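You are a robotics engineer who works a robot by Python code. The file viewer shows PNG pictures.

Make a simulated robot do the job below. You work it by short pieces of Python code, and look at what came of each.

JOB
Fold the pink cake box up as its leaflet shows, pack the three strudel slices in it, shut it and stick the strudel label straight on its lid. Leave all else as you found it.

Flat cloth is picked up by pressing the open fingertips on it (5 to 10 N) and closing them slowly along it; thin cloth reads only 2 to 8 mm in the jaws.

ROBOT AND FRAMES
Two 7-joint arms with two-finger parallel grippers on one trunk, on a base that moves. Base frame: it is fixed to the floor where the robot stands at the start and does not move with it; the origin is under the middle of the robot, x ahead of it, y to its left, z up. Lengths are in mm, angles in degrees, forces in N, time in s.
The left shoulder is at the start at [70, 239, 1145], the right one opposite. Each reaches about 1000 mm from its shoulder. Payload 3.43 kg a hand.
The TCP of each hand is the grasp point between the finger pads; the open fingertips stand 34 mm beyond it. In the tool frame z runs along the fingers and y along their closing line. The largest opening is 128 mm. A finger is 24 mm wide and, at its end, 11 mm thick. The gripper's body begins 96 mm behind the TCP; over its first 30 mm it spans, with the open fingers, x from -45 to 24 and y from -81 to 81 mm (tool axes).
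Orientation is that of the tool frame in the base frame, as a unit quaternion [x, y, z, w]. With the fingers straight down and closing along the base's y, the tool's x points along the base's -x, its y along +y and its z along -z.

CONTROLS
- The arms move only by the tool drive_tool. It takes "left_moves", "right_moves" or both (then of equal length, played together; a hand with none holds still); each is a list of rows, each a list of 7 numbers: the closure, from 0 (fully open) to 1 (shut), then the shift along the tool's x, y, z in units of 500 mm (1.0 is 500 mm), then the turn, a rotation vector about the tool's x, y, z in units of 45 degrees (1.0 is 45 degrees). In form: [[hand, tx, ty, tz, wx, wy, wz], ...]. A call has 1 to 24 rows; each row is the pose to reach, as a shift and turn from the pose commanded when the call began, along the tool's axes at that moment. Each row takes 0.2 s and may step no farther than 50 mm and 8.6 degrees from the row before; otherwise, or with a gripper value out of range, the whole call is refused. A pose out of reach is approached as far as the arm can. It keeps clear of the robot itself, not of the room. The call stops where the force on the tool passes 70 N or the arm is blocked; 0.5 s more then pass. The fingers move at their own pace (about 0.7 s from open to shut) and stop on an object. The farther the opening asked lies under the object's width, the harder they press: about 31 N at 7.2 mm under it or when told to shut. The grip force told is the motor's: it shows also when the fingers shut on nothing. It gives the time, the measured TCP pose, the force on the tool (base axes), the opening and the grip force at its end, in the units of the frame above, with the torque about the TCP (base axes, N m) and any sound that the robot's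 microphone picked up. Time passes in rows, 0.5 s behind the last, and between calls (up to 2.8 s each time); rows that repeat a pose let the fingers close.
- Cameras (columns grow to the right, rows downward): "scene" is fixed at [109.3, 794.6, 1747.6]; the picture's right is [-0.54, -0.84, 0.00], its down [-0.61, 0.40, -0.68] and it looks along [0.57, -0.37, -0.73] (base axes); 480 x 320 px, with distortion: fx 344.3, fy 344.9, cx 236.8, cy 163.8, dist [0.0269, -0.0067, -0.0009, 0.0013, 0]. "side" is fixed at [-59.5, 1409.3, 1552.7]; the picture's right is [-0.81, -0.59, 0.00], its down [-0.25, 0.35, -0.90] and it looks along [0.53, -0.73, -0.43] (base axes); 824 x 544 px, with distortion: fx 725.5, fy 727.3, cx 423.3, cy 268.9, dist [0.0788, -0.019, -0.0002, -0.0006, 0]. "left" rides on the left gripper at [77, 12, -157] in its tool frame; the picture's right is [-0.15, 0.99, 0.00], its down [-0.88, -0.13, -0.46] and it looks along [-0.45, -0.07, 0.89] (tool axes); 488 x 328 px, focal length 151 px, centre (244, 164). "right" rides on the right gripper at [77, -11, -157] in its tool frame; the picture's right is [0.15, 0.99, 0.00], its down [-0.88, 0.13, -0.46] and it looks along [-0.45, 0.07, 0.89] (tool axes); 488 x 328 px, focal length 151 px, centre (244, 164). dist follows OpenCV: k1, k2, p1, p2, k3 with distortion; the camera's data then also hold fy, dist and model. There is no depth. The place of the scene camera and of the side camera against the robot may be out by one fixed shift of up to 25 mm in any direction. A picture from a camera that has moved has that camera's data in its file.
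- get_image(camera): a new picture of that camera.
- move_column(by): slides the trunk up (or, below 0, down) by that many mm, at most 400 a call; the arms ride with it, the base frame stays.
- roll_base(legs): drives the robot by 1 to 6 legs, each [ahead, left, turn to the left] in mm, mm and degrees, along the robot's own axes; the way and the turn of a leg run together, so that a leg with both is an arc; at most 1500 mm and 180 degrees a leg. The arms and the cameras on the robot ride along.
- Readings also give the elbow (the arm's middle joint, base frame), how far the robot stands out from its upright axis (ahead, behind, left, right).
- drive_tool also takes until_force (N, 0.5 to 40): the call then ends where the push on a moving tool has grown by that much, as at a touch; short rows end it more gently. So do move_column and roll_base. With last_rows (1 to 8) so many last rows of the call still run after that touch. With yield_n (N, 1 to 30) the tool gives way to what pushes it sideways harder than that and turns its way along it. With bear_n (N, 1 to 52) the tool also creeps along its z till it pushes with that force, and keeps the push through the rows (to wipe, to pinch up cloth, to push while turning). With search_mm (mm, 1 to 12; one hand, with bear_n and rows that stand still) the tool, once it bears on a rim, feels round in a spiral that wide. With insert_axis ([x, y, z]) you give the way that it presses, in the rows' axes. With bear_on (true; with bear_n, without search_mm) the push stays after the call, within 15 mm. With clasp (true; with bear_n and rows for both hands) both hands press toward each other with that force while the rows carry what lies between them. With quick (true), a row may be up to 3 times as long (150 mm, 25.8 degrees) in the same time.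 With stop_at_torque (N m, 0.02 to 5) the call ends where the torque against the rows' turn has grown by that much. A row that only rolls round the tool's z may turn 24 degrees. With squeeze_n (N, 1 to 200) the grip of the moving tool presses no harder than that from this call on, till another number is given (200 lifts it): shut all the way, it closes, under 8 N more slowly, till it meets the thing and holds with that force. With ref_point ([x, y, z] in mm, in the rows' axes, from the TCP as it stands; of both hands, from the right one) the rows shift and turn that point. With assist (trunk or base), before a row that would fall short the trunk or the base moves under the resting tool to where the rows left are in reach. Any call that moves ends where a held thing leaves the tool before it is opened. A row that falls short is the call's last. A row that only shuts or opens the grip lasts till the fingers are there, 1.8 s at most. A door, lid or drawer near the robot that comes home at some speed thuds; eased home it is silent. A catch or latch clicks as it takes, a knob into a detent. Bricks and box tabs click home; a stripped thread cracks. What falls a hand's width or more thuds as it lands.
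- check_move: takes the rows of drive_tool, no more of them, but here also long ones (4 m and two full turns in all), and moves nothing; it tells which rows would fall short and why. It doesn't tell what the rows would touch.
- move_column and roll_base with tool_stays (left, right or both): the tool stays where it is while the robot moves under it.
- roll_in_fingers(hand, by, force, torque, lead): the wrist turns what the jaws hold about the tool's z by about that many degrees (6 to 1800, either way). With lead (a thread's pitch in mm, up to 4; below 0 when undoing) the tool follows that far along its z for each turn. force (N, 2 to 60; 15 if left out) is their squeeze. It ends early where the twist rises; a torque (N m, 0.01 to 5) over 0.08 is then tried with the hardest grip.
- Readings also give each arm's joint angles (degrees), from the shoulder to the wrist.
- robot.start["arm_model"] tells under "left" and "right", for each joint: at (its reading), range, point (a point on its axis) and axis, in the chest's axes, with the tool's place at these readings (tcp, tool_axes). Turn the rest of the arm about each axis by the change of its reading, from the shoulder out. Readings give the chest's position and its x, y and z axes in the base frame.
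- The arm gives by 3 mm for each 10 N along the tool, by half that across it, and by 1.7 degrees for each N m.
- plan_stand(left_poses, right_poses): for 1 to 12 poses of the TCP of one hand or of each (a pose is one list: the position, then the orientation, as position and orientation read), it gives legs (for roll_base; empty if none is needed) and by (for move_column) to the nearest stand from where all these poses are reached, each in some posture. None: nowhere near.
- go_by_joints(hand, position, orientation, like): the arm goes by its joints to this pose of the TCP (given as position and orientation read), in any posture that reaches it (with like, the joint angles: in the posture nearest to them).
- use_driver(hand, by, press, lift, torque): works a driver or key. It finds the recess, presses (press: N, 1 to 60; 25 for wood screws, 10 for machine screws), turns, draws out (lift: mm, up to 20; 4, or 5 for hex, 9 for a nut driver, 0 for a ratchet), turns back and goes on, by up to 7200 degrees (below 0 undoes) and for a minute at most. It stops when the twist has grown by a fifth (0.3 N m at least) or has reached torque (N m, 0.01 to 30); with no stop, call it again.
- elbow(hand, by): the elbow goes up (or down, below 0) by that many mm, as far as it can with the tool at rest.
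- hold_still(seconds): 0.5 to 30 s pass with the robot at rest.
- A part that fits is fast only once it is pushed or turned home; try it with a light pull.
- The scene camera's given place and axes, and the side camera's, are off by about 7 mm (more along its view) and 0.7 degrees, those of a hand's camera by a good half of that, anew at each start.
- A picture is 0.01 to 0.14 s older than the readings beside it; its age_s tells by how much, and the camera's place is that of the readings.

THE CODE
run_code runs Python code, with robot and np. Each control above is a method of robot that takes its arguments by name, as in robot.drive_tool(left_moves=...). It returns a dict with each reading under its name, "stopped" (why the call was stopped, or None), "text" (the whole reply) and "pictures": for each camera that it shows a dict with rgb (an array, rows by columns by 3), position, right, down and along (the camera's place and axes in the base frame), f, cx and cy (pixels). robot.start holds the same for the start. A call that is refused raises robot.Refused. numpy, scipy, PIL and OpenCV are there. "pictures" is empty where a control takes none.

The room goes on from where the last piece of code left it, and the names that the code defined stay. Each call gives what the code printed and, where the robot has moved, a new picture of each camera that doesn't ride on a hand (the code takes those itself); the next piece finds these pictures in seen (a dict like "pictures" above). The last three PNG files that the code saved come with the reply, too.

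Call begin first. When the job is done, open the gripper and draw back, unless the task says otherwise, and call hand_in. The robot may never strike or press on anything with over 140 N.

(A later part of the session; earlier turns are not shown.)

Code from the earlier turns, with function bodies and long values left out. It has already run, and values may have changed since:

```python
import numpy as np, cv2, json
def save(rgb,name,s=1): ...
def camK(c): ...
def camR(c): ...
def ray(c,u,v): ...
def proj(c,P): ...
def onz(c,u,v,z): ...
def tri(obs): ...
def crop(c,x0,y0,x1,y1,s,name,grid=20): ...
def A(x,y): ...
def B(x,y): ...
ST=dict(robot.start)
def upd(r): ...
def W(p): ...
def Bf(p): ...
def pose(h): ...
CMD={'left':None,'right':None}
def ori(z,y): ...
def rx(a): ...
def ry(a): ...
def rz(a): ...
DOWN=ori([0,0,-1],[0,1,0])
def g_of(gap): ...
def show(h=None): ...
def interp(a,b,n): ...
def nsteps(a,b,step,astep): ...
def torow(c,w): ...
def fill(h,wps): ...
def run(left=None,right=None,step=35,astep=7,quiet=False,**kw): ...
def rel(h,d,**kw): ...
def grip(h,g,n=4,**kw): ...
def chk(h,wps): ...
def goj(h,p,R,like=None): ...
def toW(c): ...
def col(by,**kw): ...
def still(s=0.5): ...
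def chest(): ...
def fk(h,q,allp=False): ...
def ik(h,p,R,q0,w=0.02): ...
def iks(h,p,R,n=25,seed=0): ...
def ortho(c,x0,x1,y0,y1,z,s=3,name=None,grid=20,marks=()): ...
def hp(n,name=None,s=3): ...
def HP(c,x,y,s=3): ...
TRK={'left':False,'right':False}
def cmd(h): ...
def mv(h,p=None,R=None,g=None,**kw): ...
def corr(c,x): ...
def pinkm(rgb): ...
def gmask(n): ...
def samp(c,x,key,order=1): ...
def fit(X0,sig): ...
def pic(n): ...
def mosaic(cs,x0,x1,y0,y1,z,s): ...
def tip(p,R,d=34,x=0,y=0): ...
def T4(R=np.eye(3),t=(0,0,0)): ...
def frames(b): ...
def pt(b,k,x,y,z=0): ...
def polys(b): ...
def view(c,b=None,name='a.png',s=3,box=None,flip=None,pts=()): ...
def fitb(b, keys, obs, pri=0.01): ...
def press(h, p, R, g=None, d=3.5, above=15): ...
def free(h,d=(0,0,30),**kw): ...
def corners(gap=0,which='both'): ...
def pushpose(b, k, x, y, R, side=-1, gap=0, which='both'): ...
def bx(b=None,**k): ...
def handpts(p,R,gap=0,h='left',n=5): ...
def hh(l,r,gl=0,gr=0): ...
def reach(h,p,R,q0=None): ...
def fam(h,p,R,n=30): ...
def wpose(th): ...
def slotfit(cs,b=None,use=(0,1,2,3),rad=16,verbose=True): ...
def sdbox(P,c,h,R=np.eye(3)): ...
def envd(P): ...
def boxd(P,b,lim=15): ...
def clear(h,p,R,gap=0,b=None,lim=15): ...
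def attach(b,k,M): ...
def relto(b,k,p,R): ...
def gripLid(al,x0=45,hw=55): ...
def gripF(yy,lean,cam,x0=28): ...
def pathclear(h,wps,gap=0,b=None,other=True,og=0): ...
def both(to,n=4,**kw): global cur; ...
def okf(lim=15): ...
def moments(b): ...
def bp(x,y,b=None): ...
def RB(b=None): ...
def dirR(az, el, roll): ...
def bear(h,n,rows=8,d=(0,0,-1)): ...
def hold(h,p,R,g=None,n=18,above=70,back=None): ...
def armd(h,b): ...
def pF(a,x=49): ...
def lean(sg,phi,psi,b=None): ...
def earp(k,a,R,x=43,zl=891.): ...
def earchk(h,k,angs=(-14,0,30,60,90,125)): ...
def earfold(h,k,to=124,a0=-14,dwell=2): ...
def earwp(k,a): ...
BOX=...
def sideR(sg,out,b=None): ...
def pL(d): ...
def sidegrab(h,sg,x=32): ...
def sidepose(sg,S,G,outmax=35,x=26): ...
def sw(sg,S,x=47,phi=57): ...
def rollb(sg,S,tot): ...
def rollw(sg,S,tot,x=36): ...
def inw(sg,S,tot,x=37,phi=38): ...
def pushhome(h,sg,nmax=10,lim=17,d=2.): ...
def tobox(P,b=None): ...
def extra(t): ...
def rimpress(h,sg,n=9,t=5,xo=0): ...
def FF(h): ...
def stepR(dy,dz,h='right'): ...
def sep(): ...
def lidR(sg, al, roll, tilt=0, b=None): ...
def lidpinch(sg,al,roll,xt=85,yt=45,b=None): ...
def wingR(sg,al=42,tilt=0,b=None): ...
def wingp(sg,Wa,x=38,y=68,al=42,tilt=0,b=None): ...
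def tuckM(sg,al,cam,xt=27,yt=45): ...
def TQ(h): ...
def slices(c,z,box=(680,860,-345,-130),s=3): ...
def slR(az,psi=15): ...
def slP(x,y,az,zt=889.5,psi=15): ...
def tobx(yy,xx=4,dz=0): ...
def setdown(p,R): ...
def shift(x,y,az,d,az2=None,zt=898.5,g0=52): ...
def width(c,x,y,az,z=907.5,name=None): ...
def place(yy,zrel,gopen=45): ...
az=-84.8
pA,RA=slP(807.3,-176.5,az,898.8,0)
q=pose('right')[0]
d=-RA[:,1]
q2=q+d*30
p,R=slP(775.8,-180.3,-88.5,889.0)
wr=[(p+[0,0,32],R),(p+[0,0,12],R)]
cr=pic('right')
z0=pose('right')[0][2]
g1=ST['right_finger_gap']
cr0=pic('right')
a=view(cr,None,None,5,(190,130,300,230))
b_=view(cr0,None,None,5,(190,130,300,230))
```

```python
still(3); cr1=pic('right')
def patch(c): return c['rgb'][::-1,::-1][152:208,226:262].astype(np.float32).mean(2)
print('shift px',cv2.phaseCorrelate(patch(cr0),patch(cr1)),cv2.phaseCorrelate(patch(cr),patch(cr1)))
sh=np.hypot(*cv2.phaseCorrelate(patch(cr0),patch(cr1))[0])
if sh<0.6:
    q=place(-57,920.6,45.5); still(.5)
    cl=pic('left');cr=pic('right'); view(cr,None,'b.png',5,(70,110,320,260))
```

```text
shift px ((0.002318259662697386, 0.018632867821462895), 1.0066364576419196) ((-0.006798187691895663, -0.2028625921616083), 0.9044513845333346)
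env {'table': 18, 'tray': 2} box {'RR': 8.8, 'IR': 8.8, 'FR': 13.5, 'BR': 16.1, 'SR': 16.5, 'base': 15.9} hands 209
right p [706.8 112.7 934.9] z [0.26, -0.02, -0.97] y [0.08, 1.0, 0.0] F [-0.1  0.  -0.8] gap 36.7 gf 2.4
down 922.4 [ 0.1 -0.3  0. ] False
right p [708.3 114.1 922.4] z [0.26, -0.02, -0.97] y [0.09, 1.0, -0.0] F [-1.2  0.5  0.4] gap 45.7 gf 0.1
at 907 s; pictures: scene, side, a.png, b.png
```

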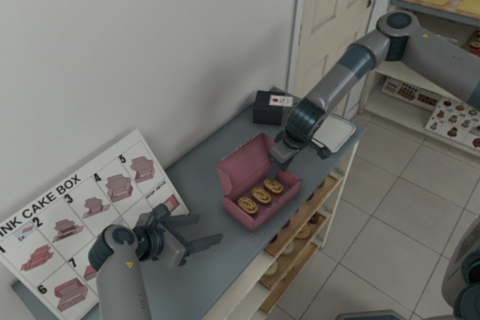

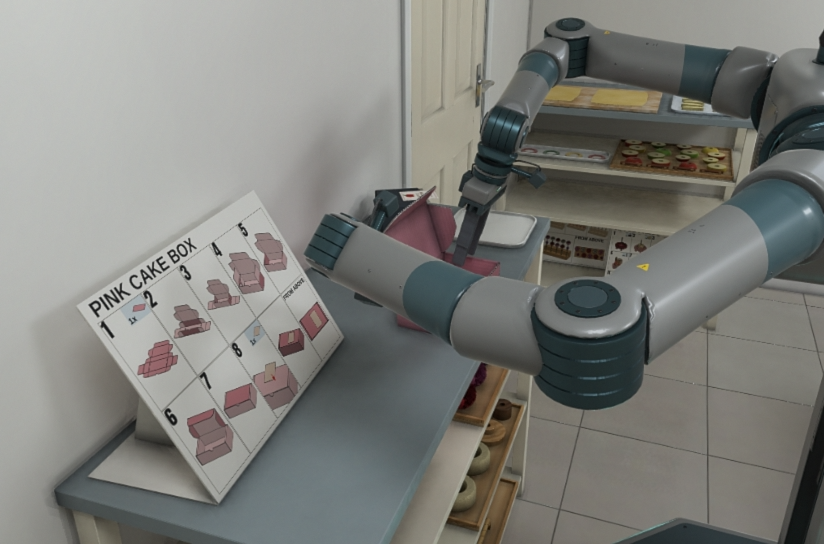

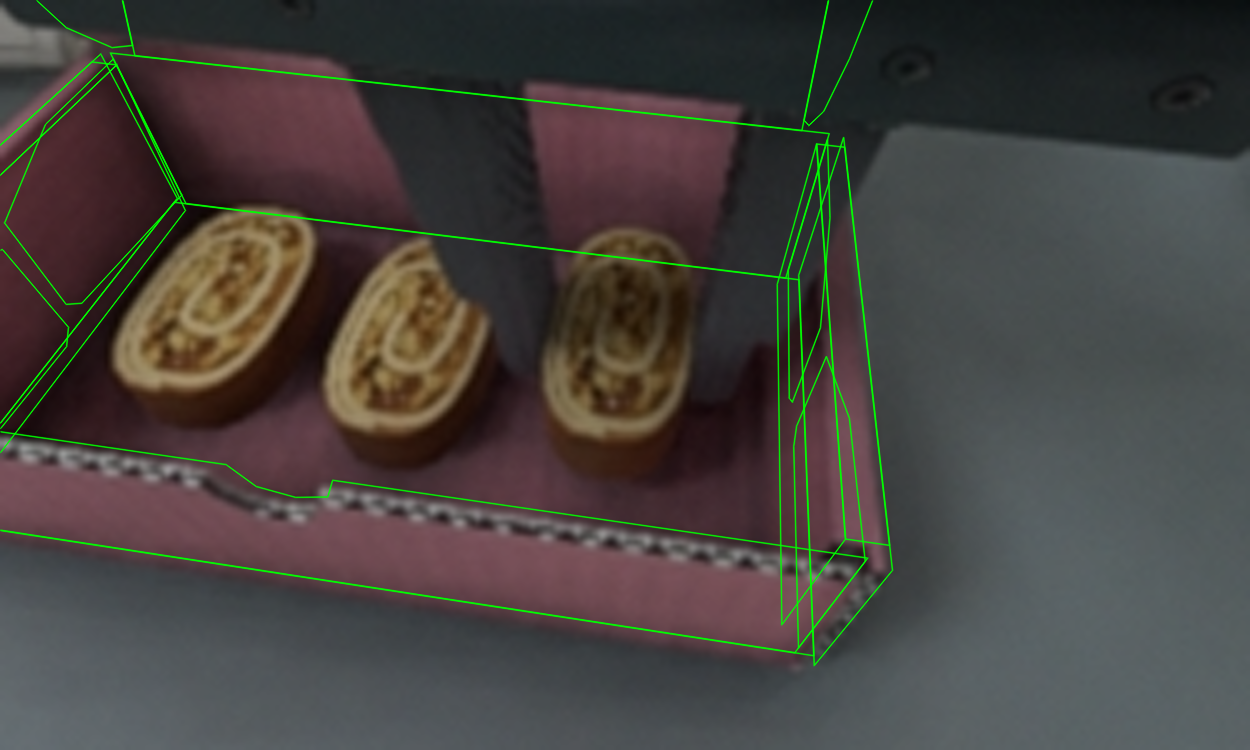

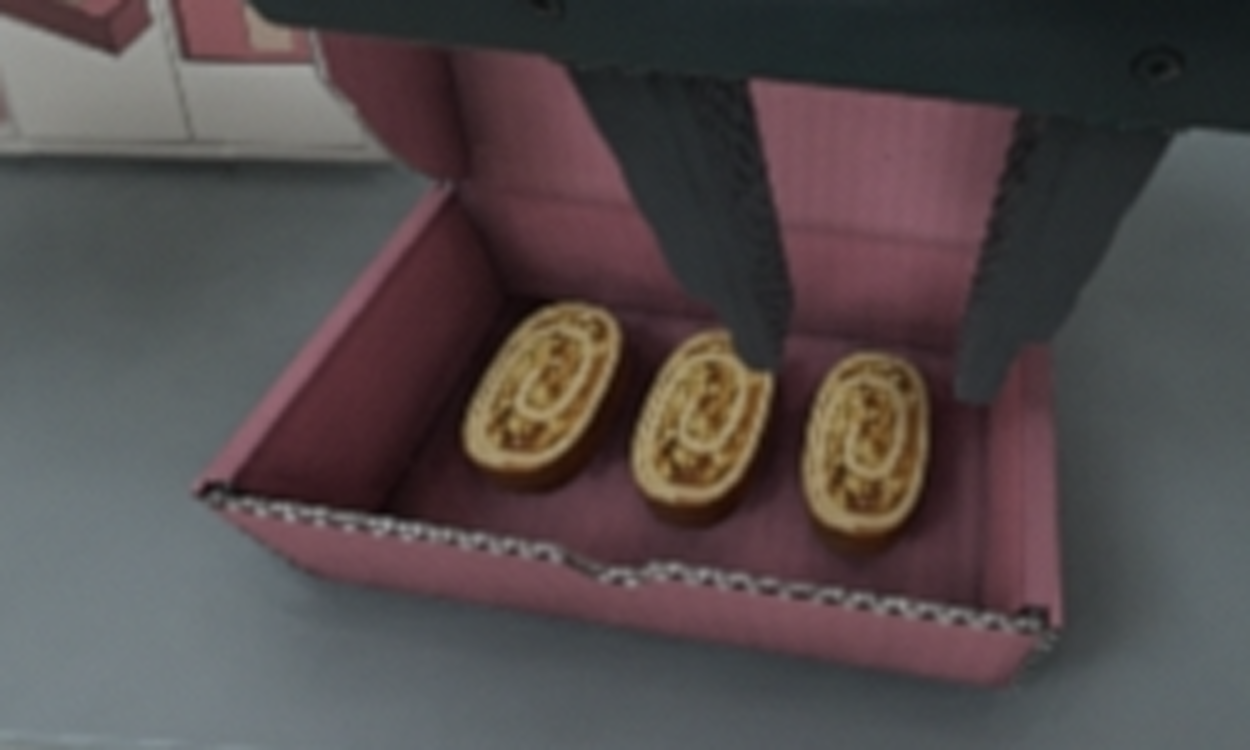

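```python
TRK['right']=TRK['left']=False
wr=[tobx(-70,-18,95),tobx(-230,-18,110)]; pathclear('right',wr,46,BOX); run(right=wr); grip('right',1.0,4,squeeze_n=20)
c=bp(-25,0); wl=[(np.array([670,330,1060.]),sideR(1,25),g_of(42)),(np.array([c[0],c[1]+30,1010.]),sideR(1,10)@rz(0))]
wl=[(np.array([660,330,1060.]),sideR(1,25),g_of(42)),(np.array([655,230,1010.]),sideR(1,10))]
pathclear('left',wl,70,BOX); chk('left',wl); run(left=wl); still(.5); m1=pic('left')
wl=[(np.array([670,185,1010.]),RB()@ry(-10)@DOWN)]
pathclear('left',wl,42,BOX); chk('left',wl); run(left=wl); still(.5); m2=pic('left')
view(m1,BOX,'a.png',5,(200,110,488,328));view(m2,BOX,'b.png',6,(120,80,370,230));show()
```

```text
env {} box {} hands 219
env {} box {} hands 131
every row is in reach
env {} box {} hands 79
every row is in reach
left p [ 669.1  183.  1009.8] z [0.17, -0.01, -0.98] y [0.08, 1.0, 0.0] F [ 0.3 -0.1 -0.3] gap 41.9 gf 0.2
right p [ 671.6  -58.4 1030.1] z [0.26, -0.02, -0.97] y [0.07, 1.0, -0.0] F [ 0.4  0.3 -0.9] gap 0.0 gf 23.8
at 918 s; pictures: scene, side, a.png, b.png
```

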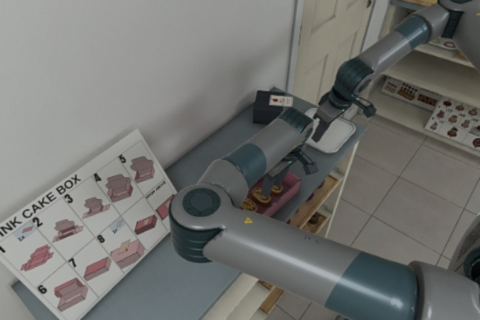

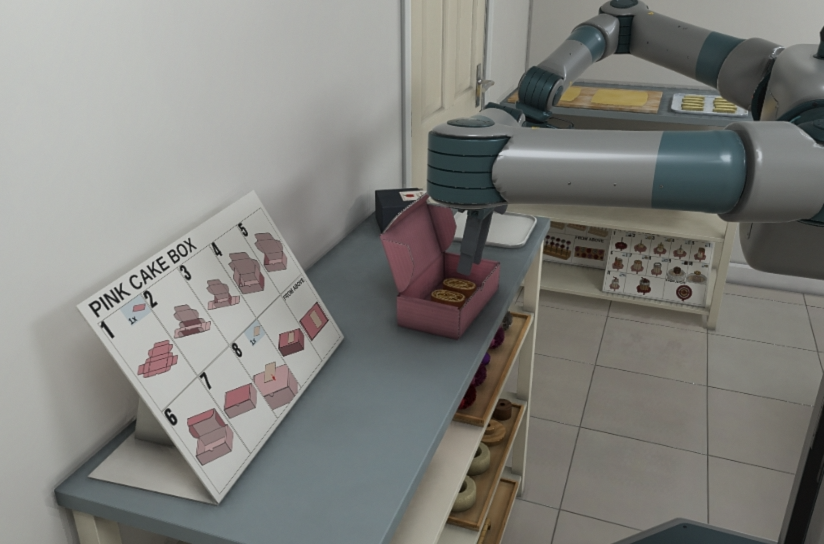

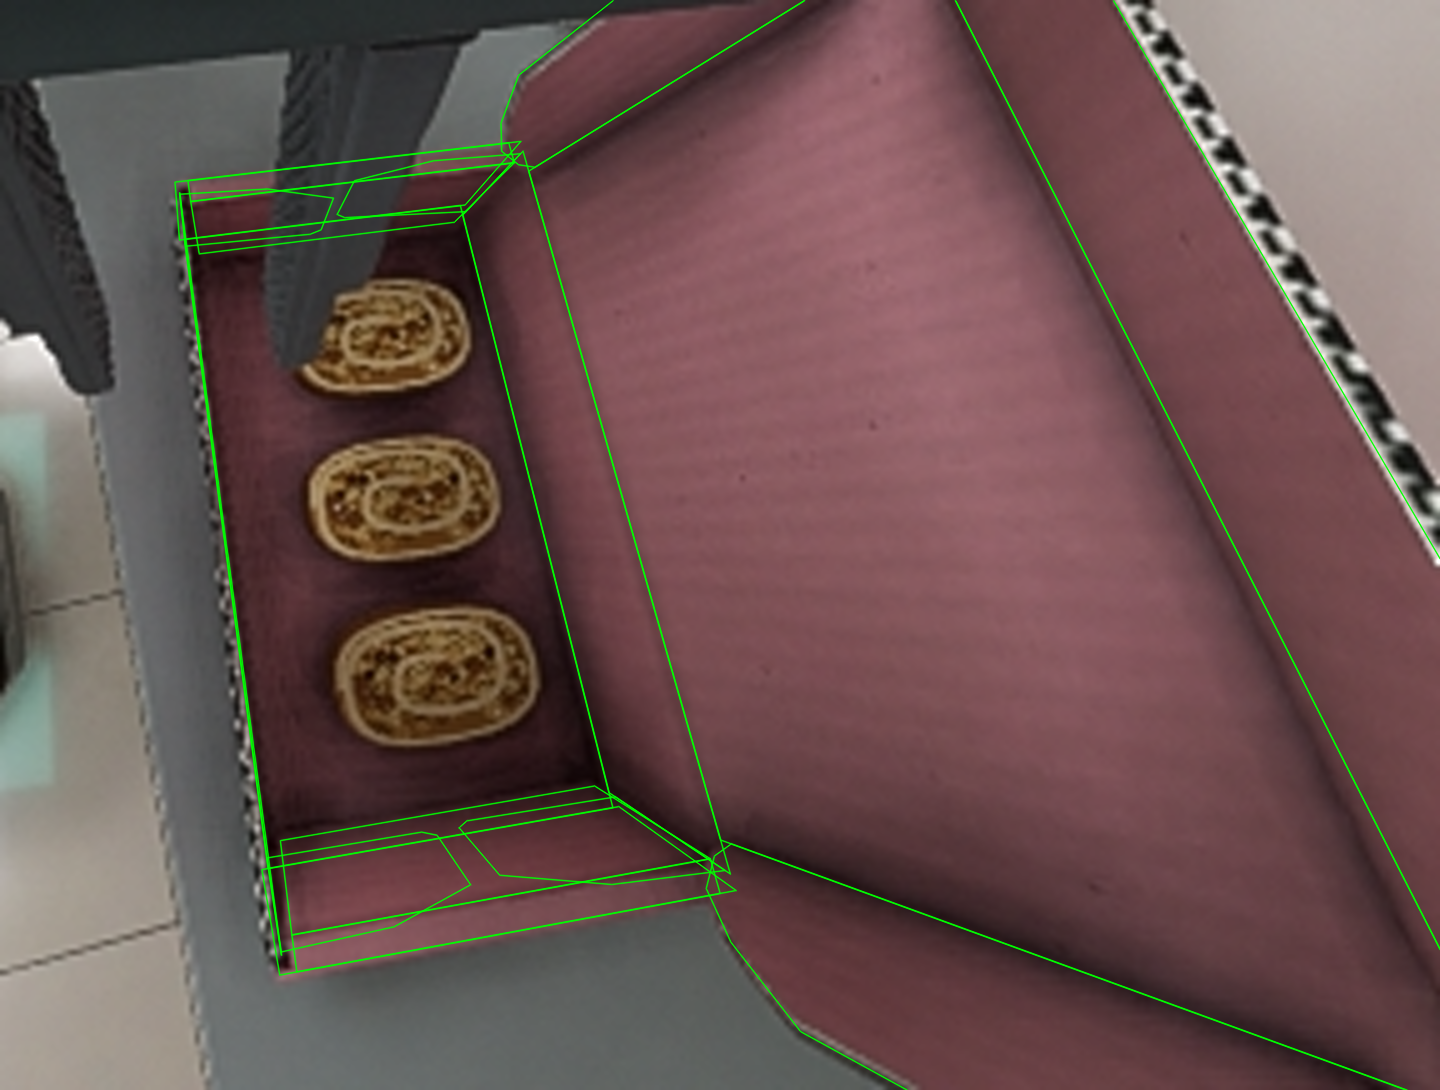

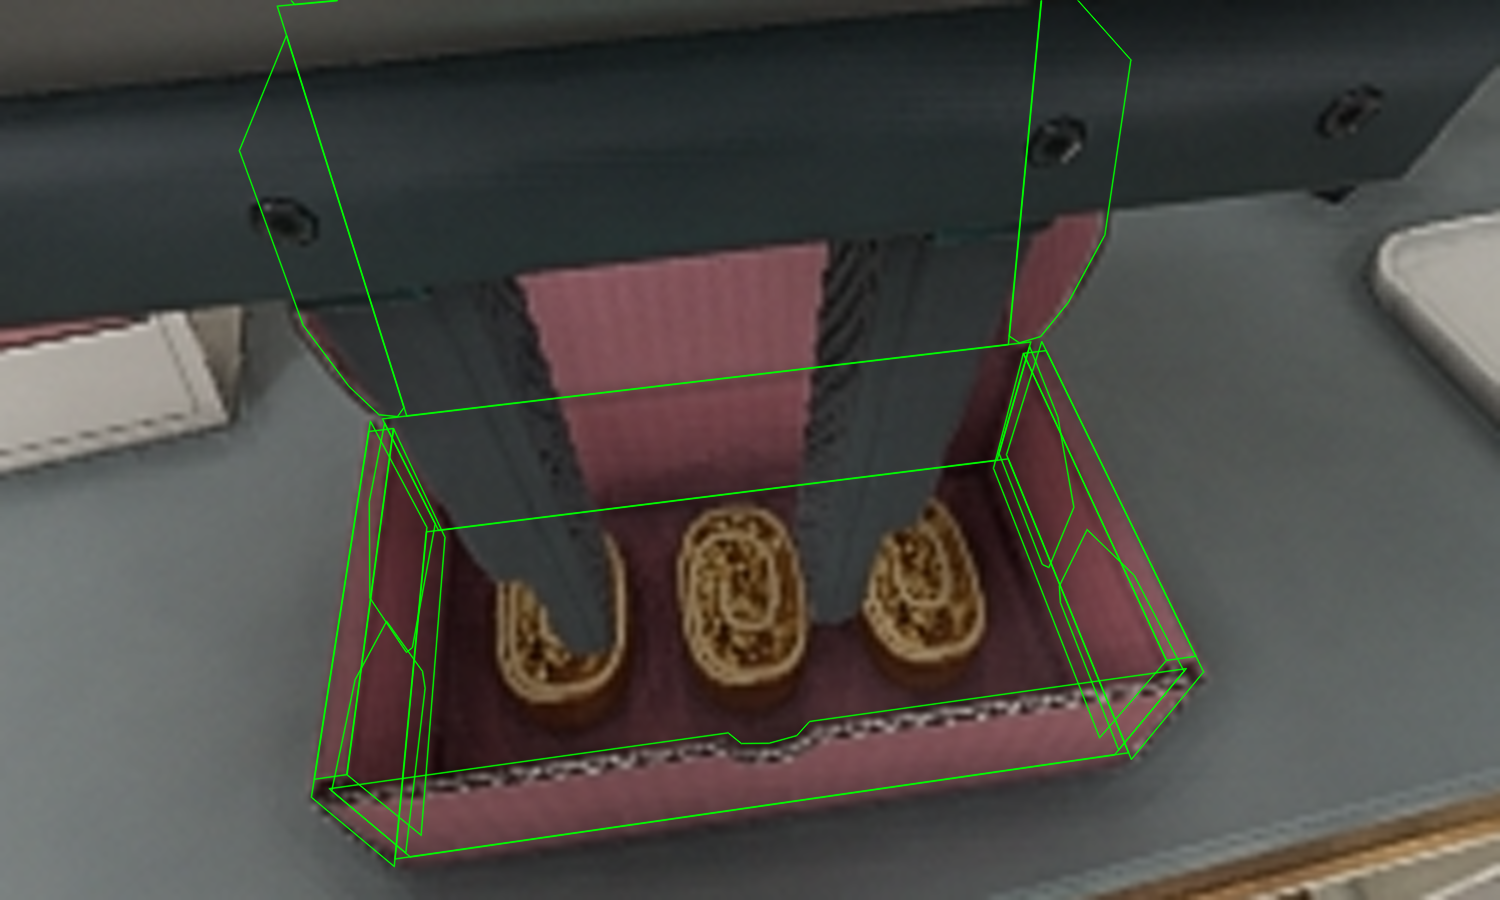

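```python
BOX.update(F=87.,y=169.3,x=714.)
def Rcl(pitch,b=None): return RB(b)@ry(-pitch)@rz(90)@DOWN
GAPC=55.; RT=2.5; D0=43.
def clp(lam,T,pitch,gap=None,yy=5,b=None,d0=None,off=0):
    gap=GAPC if gap is None else gap; d0=D0 if d0 is None else d0
    bb=bx(b,T=T); bb['LID']=lam+90-bb['B']; R=Rcl(pitch,bb); phi=np.radians(lam+T-90-pitch)
    if phi<0: cy=gap/2+11-RT; d=d0-RT*phi
    else: cy=gap/2+RT; d=d0-(11-2*RT)-RT*phi
    return (pt(bb,'T',d,yy,-1.35-RT-off)-R@np.array([0,cy,34-RT]),R),bb
PATH=[(-19.3,58,-5),(-18,72,-5),(-15,83,-2),(-8,87,0),(0,88,0),(10,88,2),(22,88,5),(32,88,10),(42,89,15),(50,92,20),(55,97,23),(58,101,25),(60,103,26),(64,103,27),(70,103,30)]
def brace(yy=5,zz=38,phi=54,psi=-12,off=0,b=None):
    R=lean(-1,phi,psi,b); p=pushpose(BOX if b is None else b,'B',zz,yy,R); return (p+RB(b)[:,0]*off,R)
A=brace(); q=ST['left_joint angles']
print('brace',np.round(A[0]),reach('right',*A))
for s in PATH:
    (p,R),bb=clp(*s); q,e=ik('left',p,R,q); tp=tobox(pt(bb,'T',54.5,0,-1.35))
    print(s,np.round(p),round(e,1),np.round(q).astype(int),clear('left',p,R,GAPC,bb),'tip',np.round(tp[[0,2]],1),'| A',clear('right',*A,0,bb)[1],hh((p,R),A,GAPC,0))
print('front wall inner top',tobox(pt(BOX,'F',59,20,1.35)))
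```

```text
right err 0.0 q [  64.3   22.7  -71.7   63.9  -61.8   65.2 -157.6] margin 14 elbow [ 543.1 -230.5 1107.5]
brace [792. 143. 937.] [  64.3   22.7  -71.7   63.9  -61.8   65.2 -157.6]
(-19.3, 58, -5) [ 825.  165. 1115.] 0.0 [ 96   6 -90  55 -82  98 -45] ({}, {'T': -0.9}) tip [ 64.5 210.9] | A {'B': 0.0, 'LID': -0.9, 'T': -1.2, 'WR': -0.7} 42.6
(-18, 72, -5) [ 814.  166. 1107.] 0.0 [ 96   8 -90  59 -82  97 -43] ({}, {'T': -0.8}) tip [ 51.7 201.5] | A {'B': 0.0, 'LID': -1.0, 'T': -1.0, 'WR': -0.7} 39.3
(-15, 83, -2) [ 801.  167. 1102.] 0.0 [ 96  11 -90  67 -83  94 -37] ({}, {'T': -0.6}) tip [ 39.2 191.8] | A {'B': 0.0, 'LID': -1.2, 'T': -1.1, 'WR': -0.9} 39.0
(-8, 87, 0) [ 784.  169. 1098.] 0.0 [ 96  13 -90  75 -85  92 -33] ({}, {'T': -0.3}) tip [ 22.3 184.6] | A {'B': 0.0, 'LID': -0.4, 'T': 0.3, 'WR': 1.8} 40.6
(0, 88, 0) [ 767.  170. 1092.] 0.0 [ 95  15 -91  79 -85  92 -30] ({}, {'T': 0.1}) tip [  5.2 177.2] | A {'B': 0.0, 'LID': 4.2, 'T': 8.0, 'WR': 8.5} 42.4
(10, 88, 2) [ 746.  172. 1085.] 0.0 [ 95  17 -91  87 -87  90 -25] ({}, {'T': -0.1}) tip [-14.4 166. ] | A {'B': 0.0, 'LID': 4.2} 46.0
(22, 88, 5) [ 723.  174. 1072.] 0.0 [ 95  19 -92  95 -90  88 -19] ({}, {'T': -0.4}) tip [-34.9 148.3] | A {'B': 0.0, 'LID': 4.2} 53.4
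(32, 88, 10) [ 704.  175. 1059.] 0.0 [ 94  21 -93 103 -96  86 -12] ({}, {'T': -0.6}) tip [-48.9 130.5] | A {'B': 0.0, 'LID': 4.2} 64.5
(42, 89, 15) [ 689.  176. 1043.] 0.0 [  93   22  -94  110 -104   84   -5] ({}, {'LID': 13.1, 'T': -0.7}) tip [-59.  109.8] | A {'B': 0.0, 'LID': 4.2} 76.2
(50, 92, 20) [ 679.  177. 1029.] 0.0 [  92   23  -96  115 -111   84    0] ({}, {'LID': 11.6, 'T': -0.8}) tip [-62.7  91. ] | A {'B': 0.0, 'LID': 4.2} 79.0
(55, 97, 23) [ 676.  177. 1018.] 0.0 [  91   23  -97  118 -116   84    3] ({}, {'LID': 10.7, 'T': -0.9}) tip [-60.9  77.7] | A {'B': 0.0, 'LID': 4.2} 75.9
(58, 101, 25) [ 675.  177. 1011.] 0.0 [  90   23  -98  119 -119   84    5] ({}, {'LID': 10.5, 'T': -0.9}) tip [-58.3  69.8] | A {'B': 0.0, 'LID': 4.2} 73.5
(60, 103, 26) [ 674.  178. 1007.] 0.0 [  89   23  -99  120 -121   84    6] ({}, {'LID': 10.2, 'T': -0.9}) tip [-56.7  65. ] | A {'B': 0.0, 'LID': 4.2} 72.0
(64, 103, 27) [ 672.  178. 1000.] 0.0 [  89   23  -99  120 -123   85    7] ({}, {'F': 10.4, 'LID': 8.4, 'T': -0.9}) tip [-56.8  56.9] | A {'B': 0.0, 'LID': 4.2} 70.3
(70, 103, 30) [669. 178. 988.] 0.0 [  87   23 -101  122 -129   85   10] ({}, {'F': -0.7, 'LID': 6.6, 'T': -0.9}) tip [-55.9  44.7] | A {'B': 0.0, 'LID': 4.2} 69.2
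front wall inner top [-60.3 -20.   59. ]
at 918 s; pictures: none, as the robot has not moved
```

```python
GAPC=51.
Aw=(A[0]+RB()@np.array([45,-140,55]),A[1])
wr=[(np.array([740,-90,1040.]),lean(-1,25,0)),Aw]
pathclear('right',wr,0,BOX,og=42); chk('right',wr); run(right=wr)
(p0,R0),bb=clp(*PATH[0],off=8)
wl=[(np.array([660,200,1100.]),RB()@rz(30)@DOWN,g_of(GAPC)),(np.array([720,185,1170.]),Rcl(0)),(p0+[0,0,35],R0)]
pathclear('left',wl+[(p0,R0)],GAPC,BOX); chk('left',wl+[(p0,R0)]); run(left=wl); mv('left',p0,R0,step=10); still(.5)
cl=pic('left');cr=pic('right')
view(cl,BOX,'a.png');view(cr,BOX,'b.png');show()
```

```text
env {'disp': 29} box {} hands 90
every row is in reach
env {} box {'T': 7.1} hands 156
every row is in reach
short left 4.4
left p [ 827.   164.3 1120.9] z [-0.09, 0.01, -1.0] y [-0.99, 0.09, 0.09] F [-0.5  0.3 -0.3] gap 50.7 gf 0.0
right p [826.2  -0.7 993.2] z [-0.14, 0.81, -0.57] y [0.05, 0.58, 0.81] F [-0.3  0.1  1. ] gap 0.0 gf 24.3
at 928 s; pictures: scene, side, a.png, b.png
```

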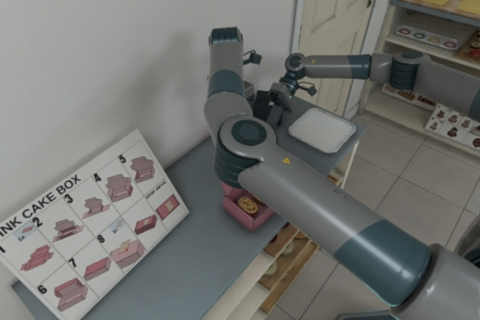

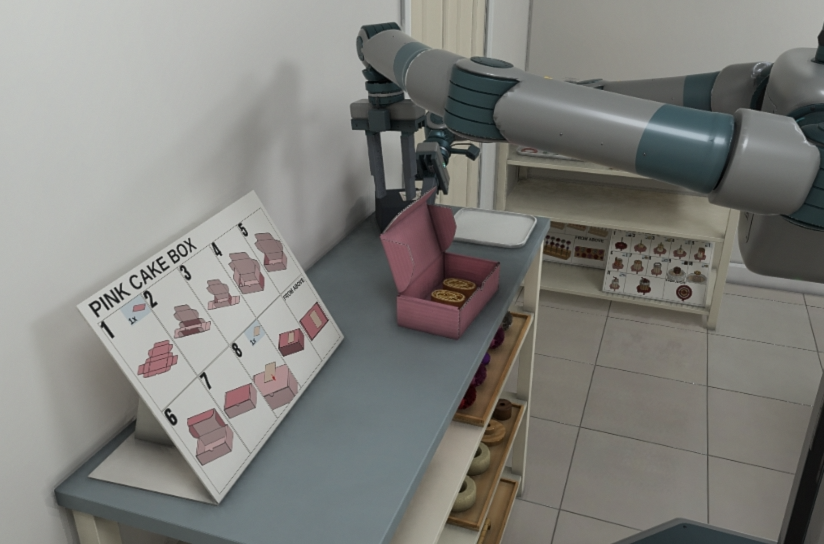

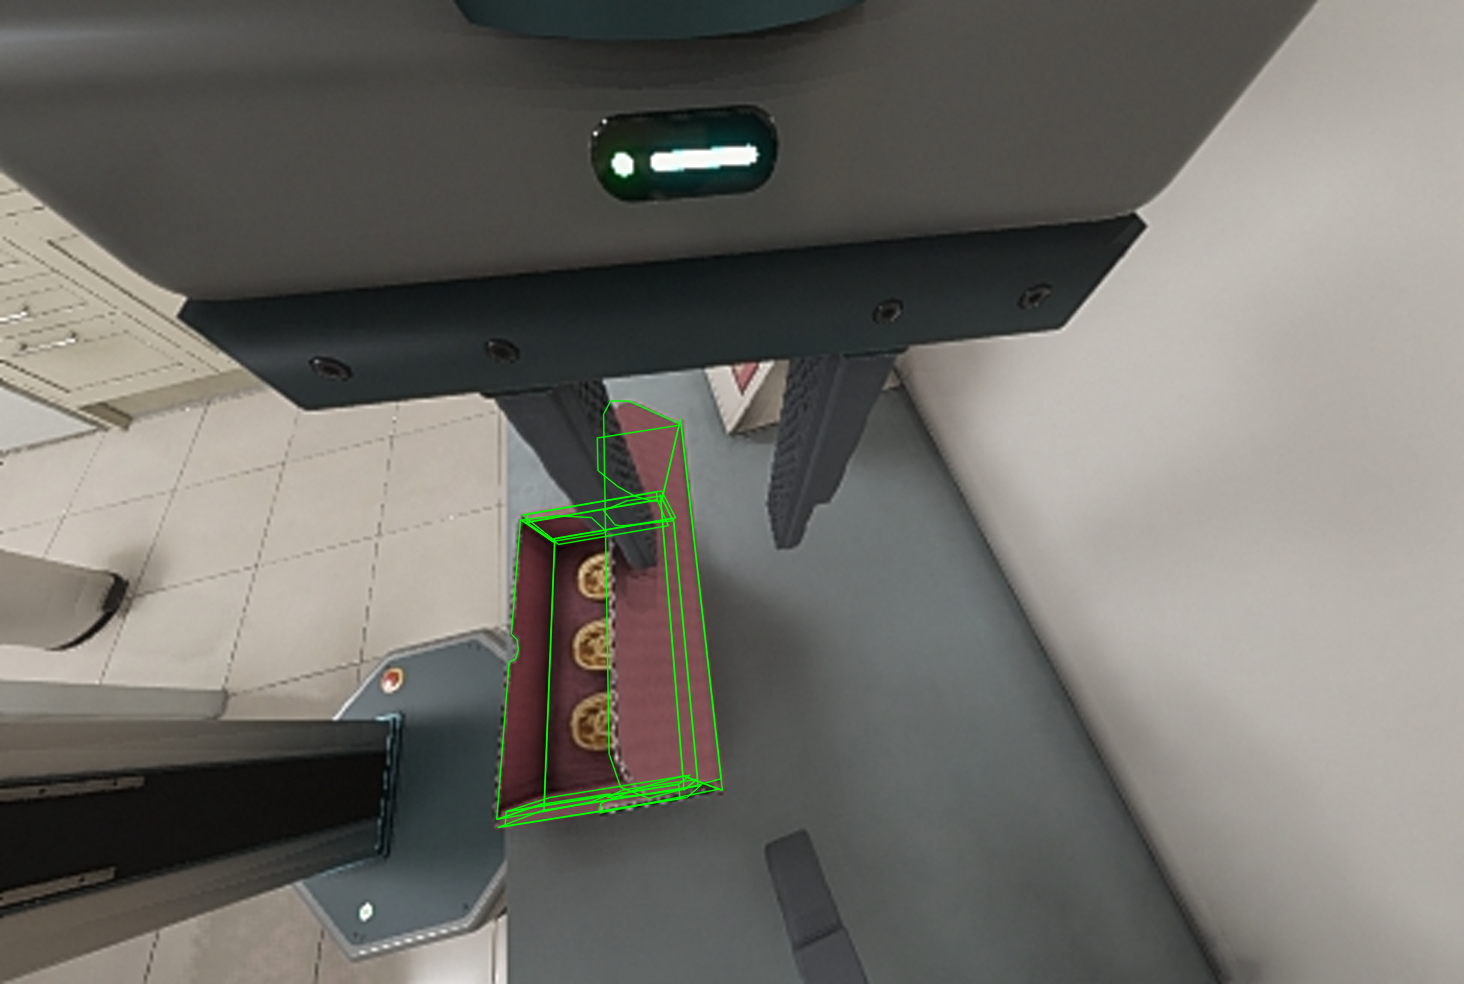

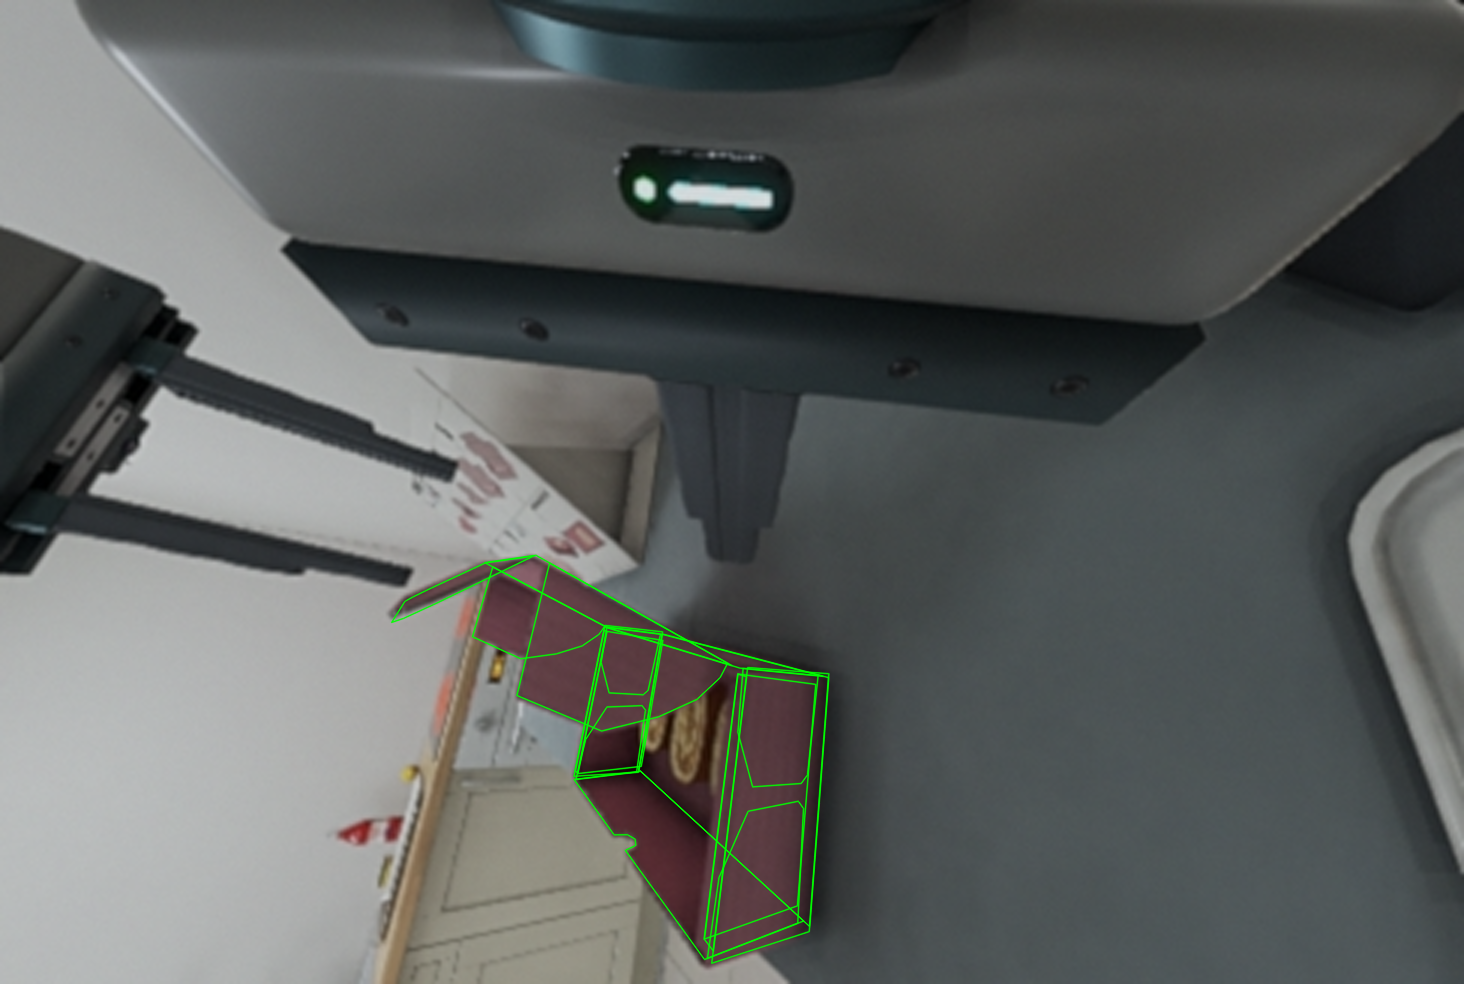

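```python
TRK['left']=False
PATH1=[(-19.5,56,-5),(-12,61,-5),(-5,67,-4),(0,76,-2),(6,82,0),(12,84,2)]
for s in PATH1:
    (p,R),bb=clp(*s); r=run(left=[(p,R)],step=4,quiet=True); TRK['left']=True
    print(s,RB().T@FF('left'),np.round(pose('left')[0]-p,1),r['stopped'])
    if np.linalg.norm(FF('left'))>12: break
still(.5); cl=pic('left');cr=pic('right')
view(cl,bb,'a.png',6,(150,110,350,300));view(cr,bb,'b.png',6,(110,160,310,328))
```

```text
(-19.5, 56, -5) [-0.2 -0.5 -0.5] [3.3 1.4 1.7] None
(-12, 61, -5) [ 0.4 -0.8  1.9] [ 1.5 -1.5  0.7] None
(-5, 67, -4) [1.3 0.2 1.4] [ 1.7 -0.9  1.3] None
(0, 76, -2) [0.8 1.7 3.4] [ 0.8 -1.2  2. ] None
(6, 82, 0) [-0.3  0.2  3.5] [ 1.5 -0.6  1. ] None
(12, 84, 2) [-1.8  0.8  2.2] [ 0.6 -0.   2.2] None
at 938 s; pictures: scene, side, a.png, b.png
```

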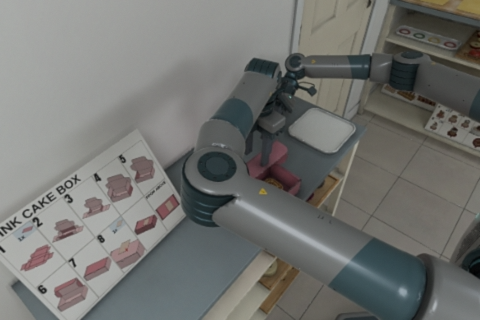

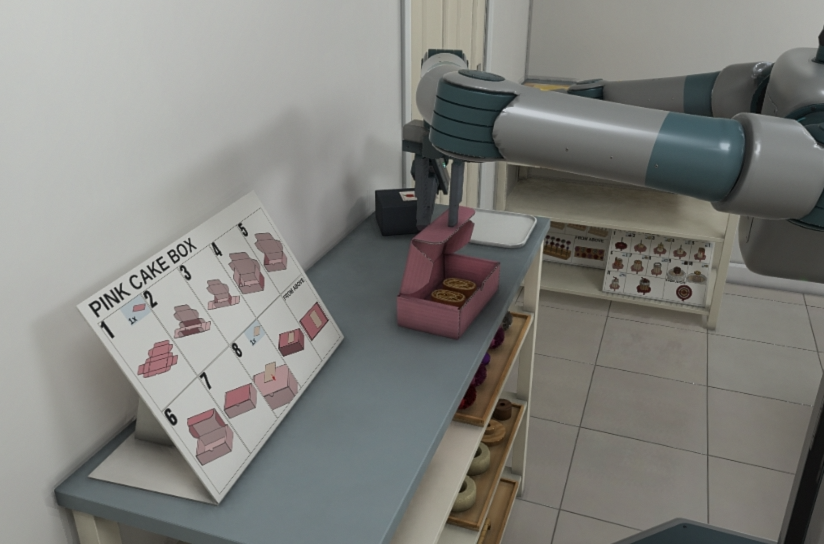

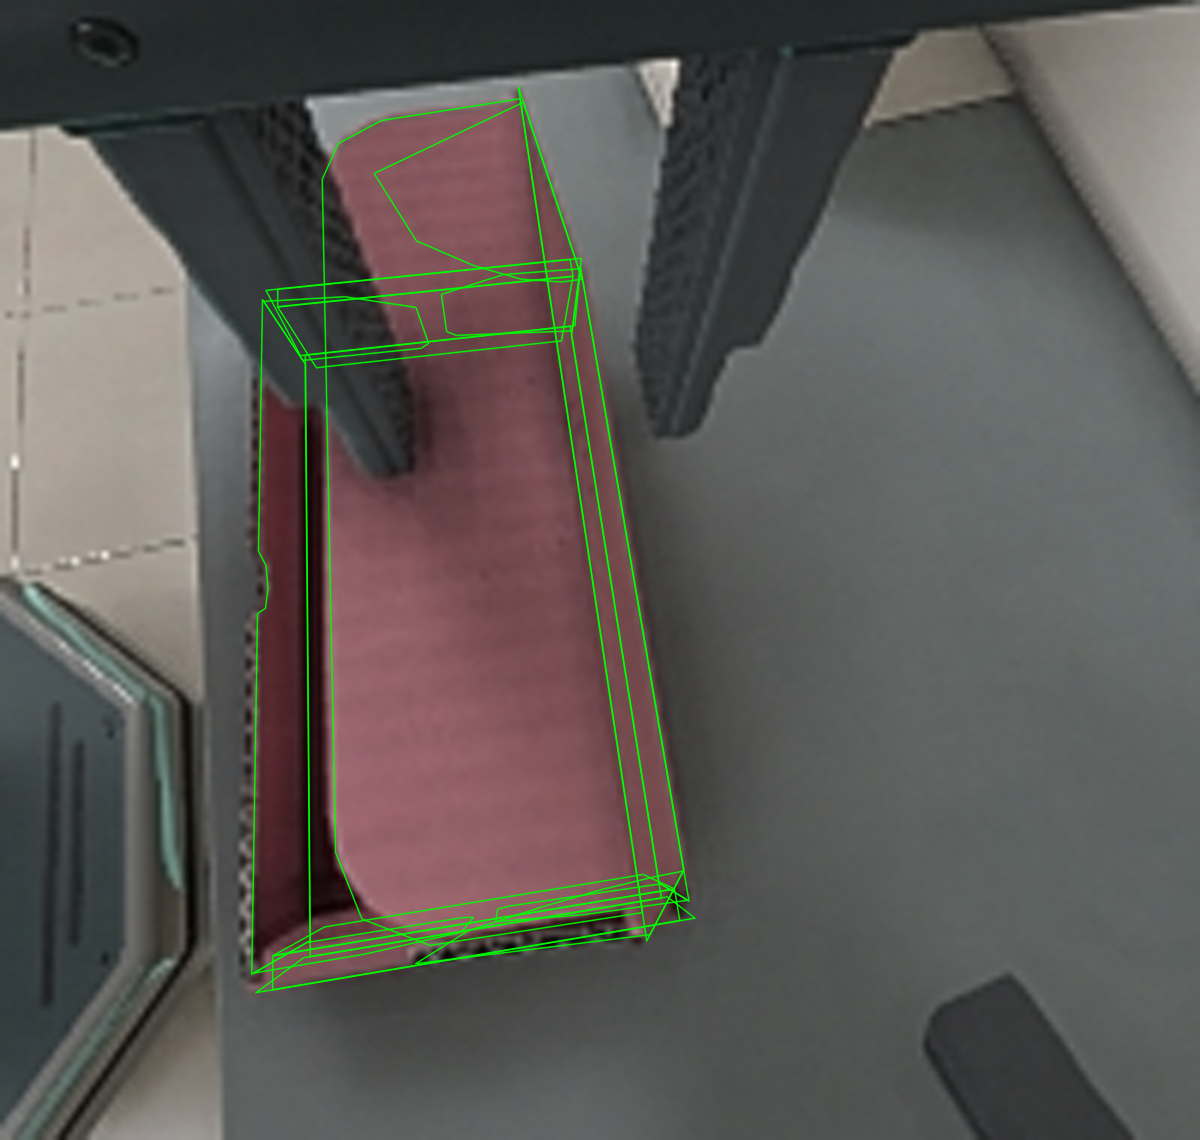

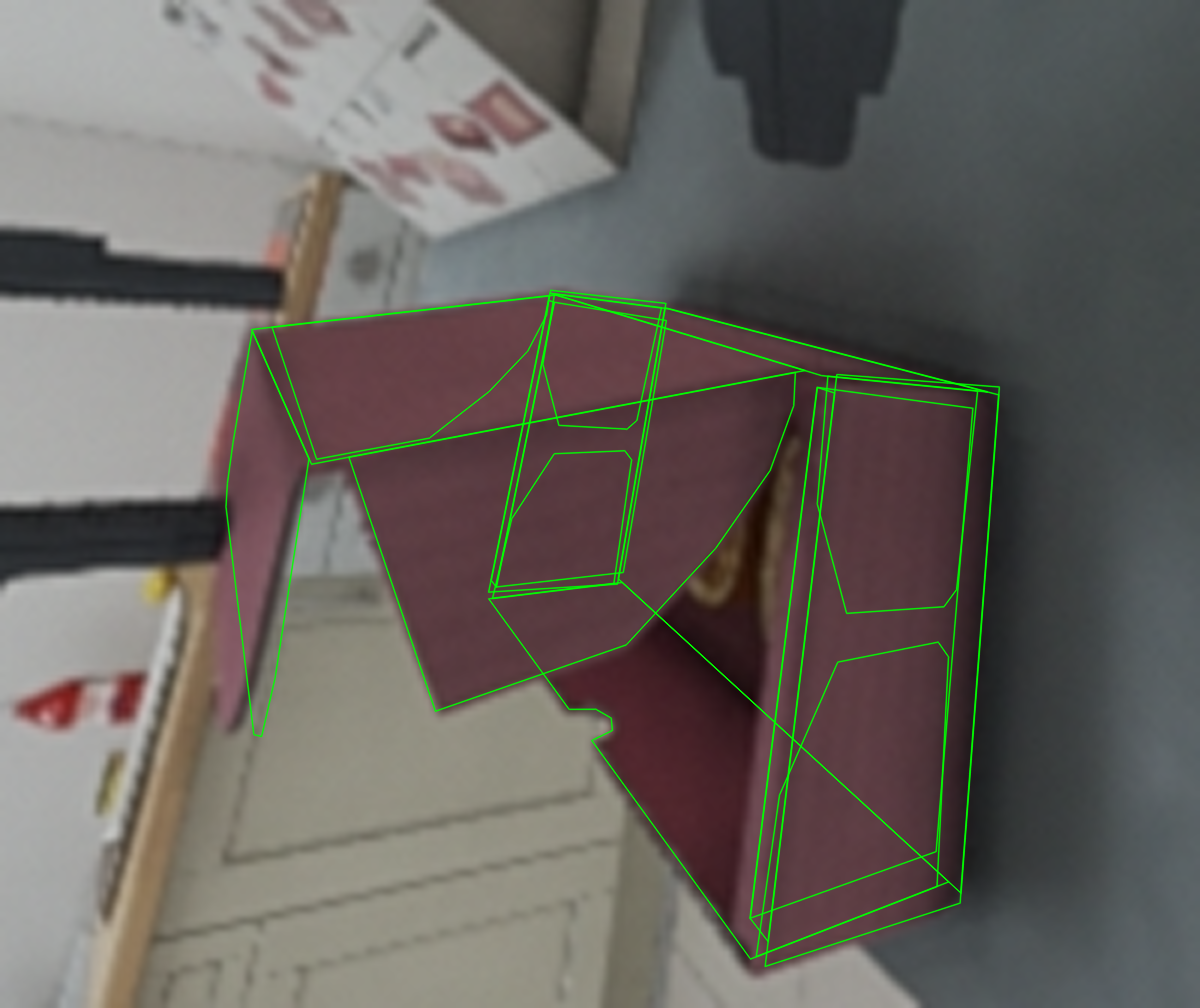

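```python
TRK['right']=False
wr=[(A[0]+RB()@np.array([25,-40,15]),A[1]),brace(off=10)]
pathclear('right',wr+[brace(off=1)],0,bb,og=GAPC); chk('right',wr); run(right=wr,step=20); still(.5); mv('right',*brace(off=0.5),step=3); still(.5); TRK['right']=True
print('brace err',np.round(RB().T@(pose('right')[0]-A[0]),1),RB().T@FF('right'))
for s in [(18,85,3),(24,86,6),(30,87,9),(36,88,12),(42,89,15)]:
    (p,R),bb=clp(*s); r=run(left=[(p,R)],step=4,quiet=True)
    print(s,RB().T@FF('left'),RB().T@FF('right'),np.round(pose('left')[0]-p,1),r['stopped'],extra(r['text']))
    if np.linalg.norm(FF('left'))>10: break
still(.5); cl=pic('left');cr=pic('right')
view(cl,bb,'a.png',6,(150,110,350,300));view(cr,bb,'b.png',4,(110,110,410,328))
```

```text
env {'disp': 33, 'table': 27} box {'B': 1.0, 'LID': 5.3} hands 50
every row is in reach
brace err [ 2.4  1.9 -0. ] [-0.6 -0.3  0.2]
(18, 85, 3) [-0.6 -1.5  4.7] [-0.1  0.1 -0.4] [ 1.  -0.3  2.9] None []
(24, 86, 6) [-0.8  0.5  3.8] [-1.   0.   0.5] [ 1.  -0.2  1.2] None []
(30, 87, 9) [-1.9 -0.6  3.3] [-0.4 -0.1 -0.3] [ 0.2 -0.3  0.5] None []
(36, 88, 12) [-0.9 -0.8  4.3] [ 0.3 -0.5  0.8] [1.8 1.  2.3] None []
(42, 89, 15) [-0.4  1.8  3.1] [-0.7 -0.6  0.1] [0.8 0.6 2.4] None []
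at 949 s; pictures: scene, side, a.png, b.png
```

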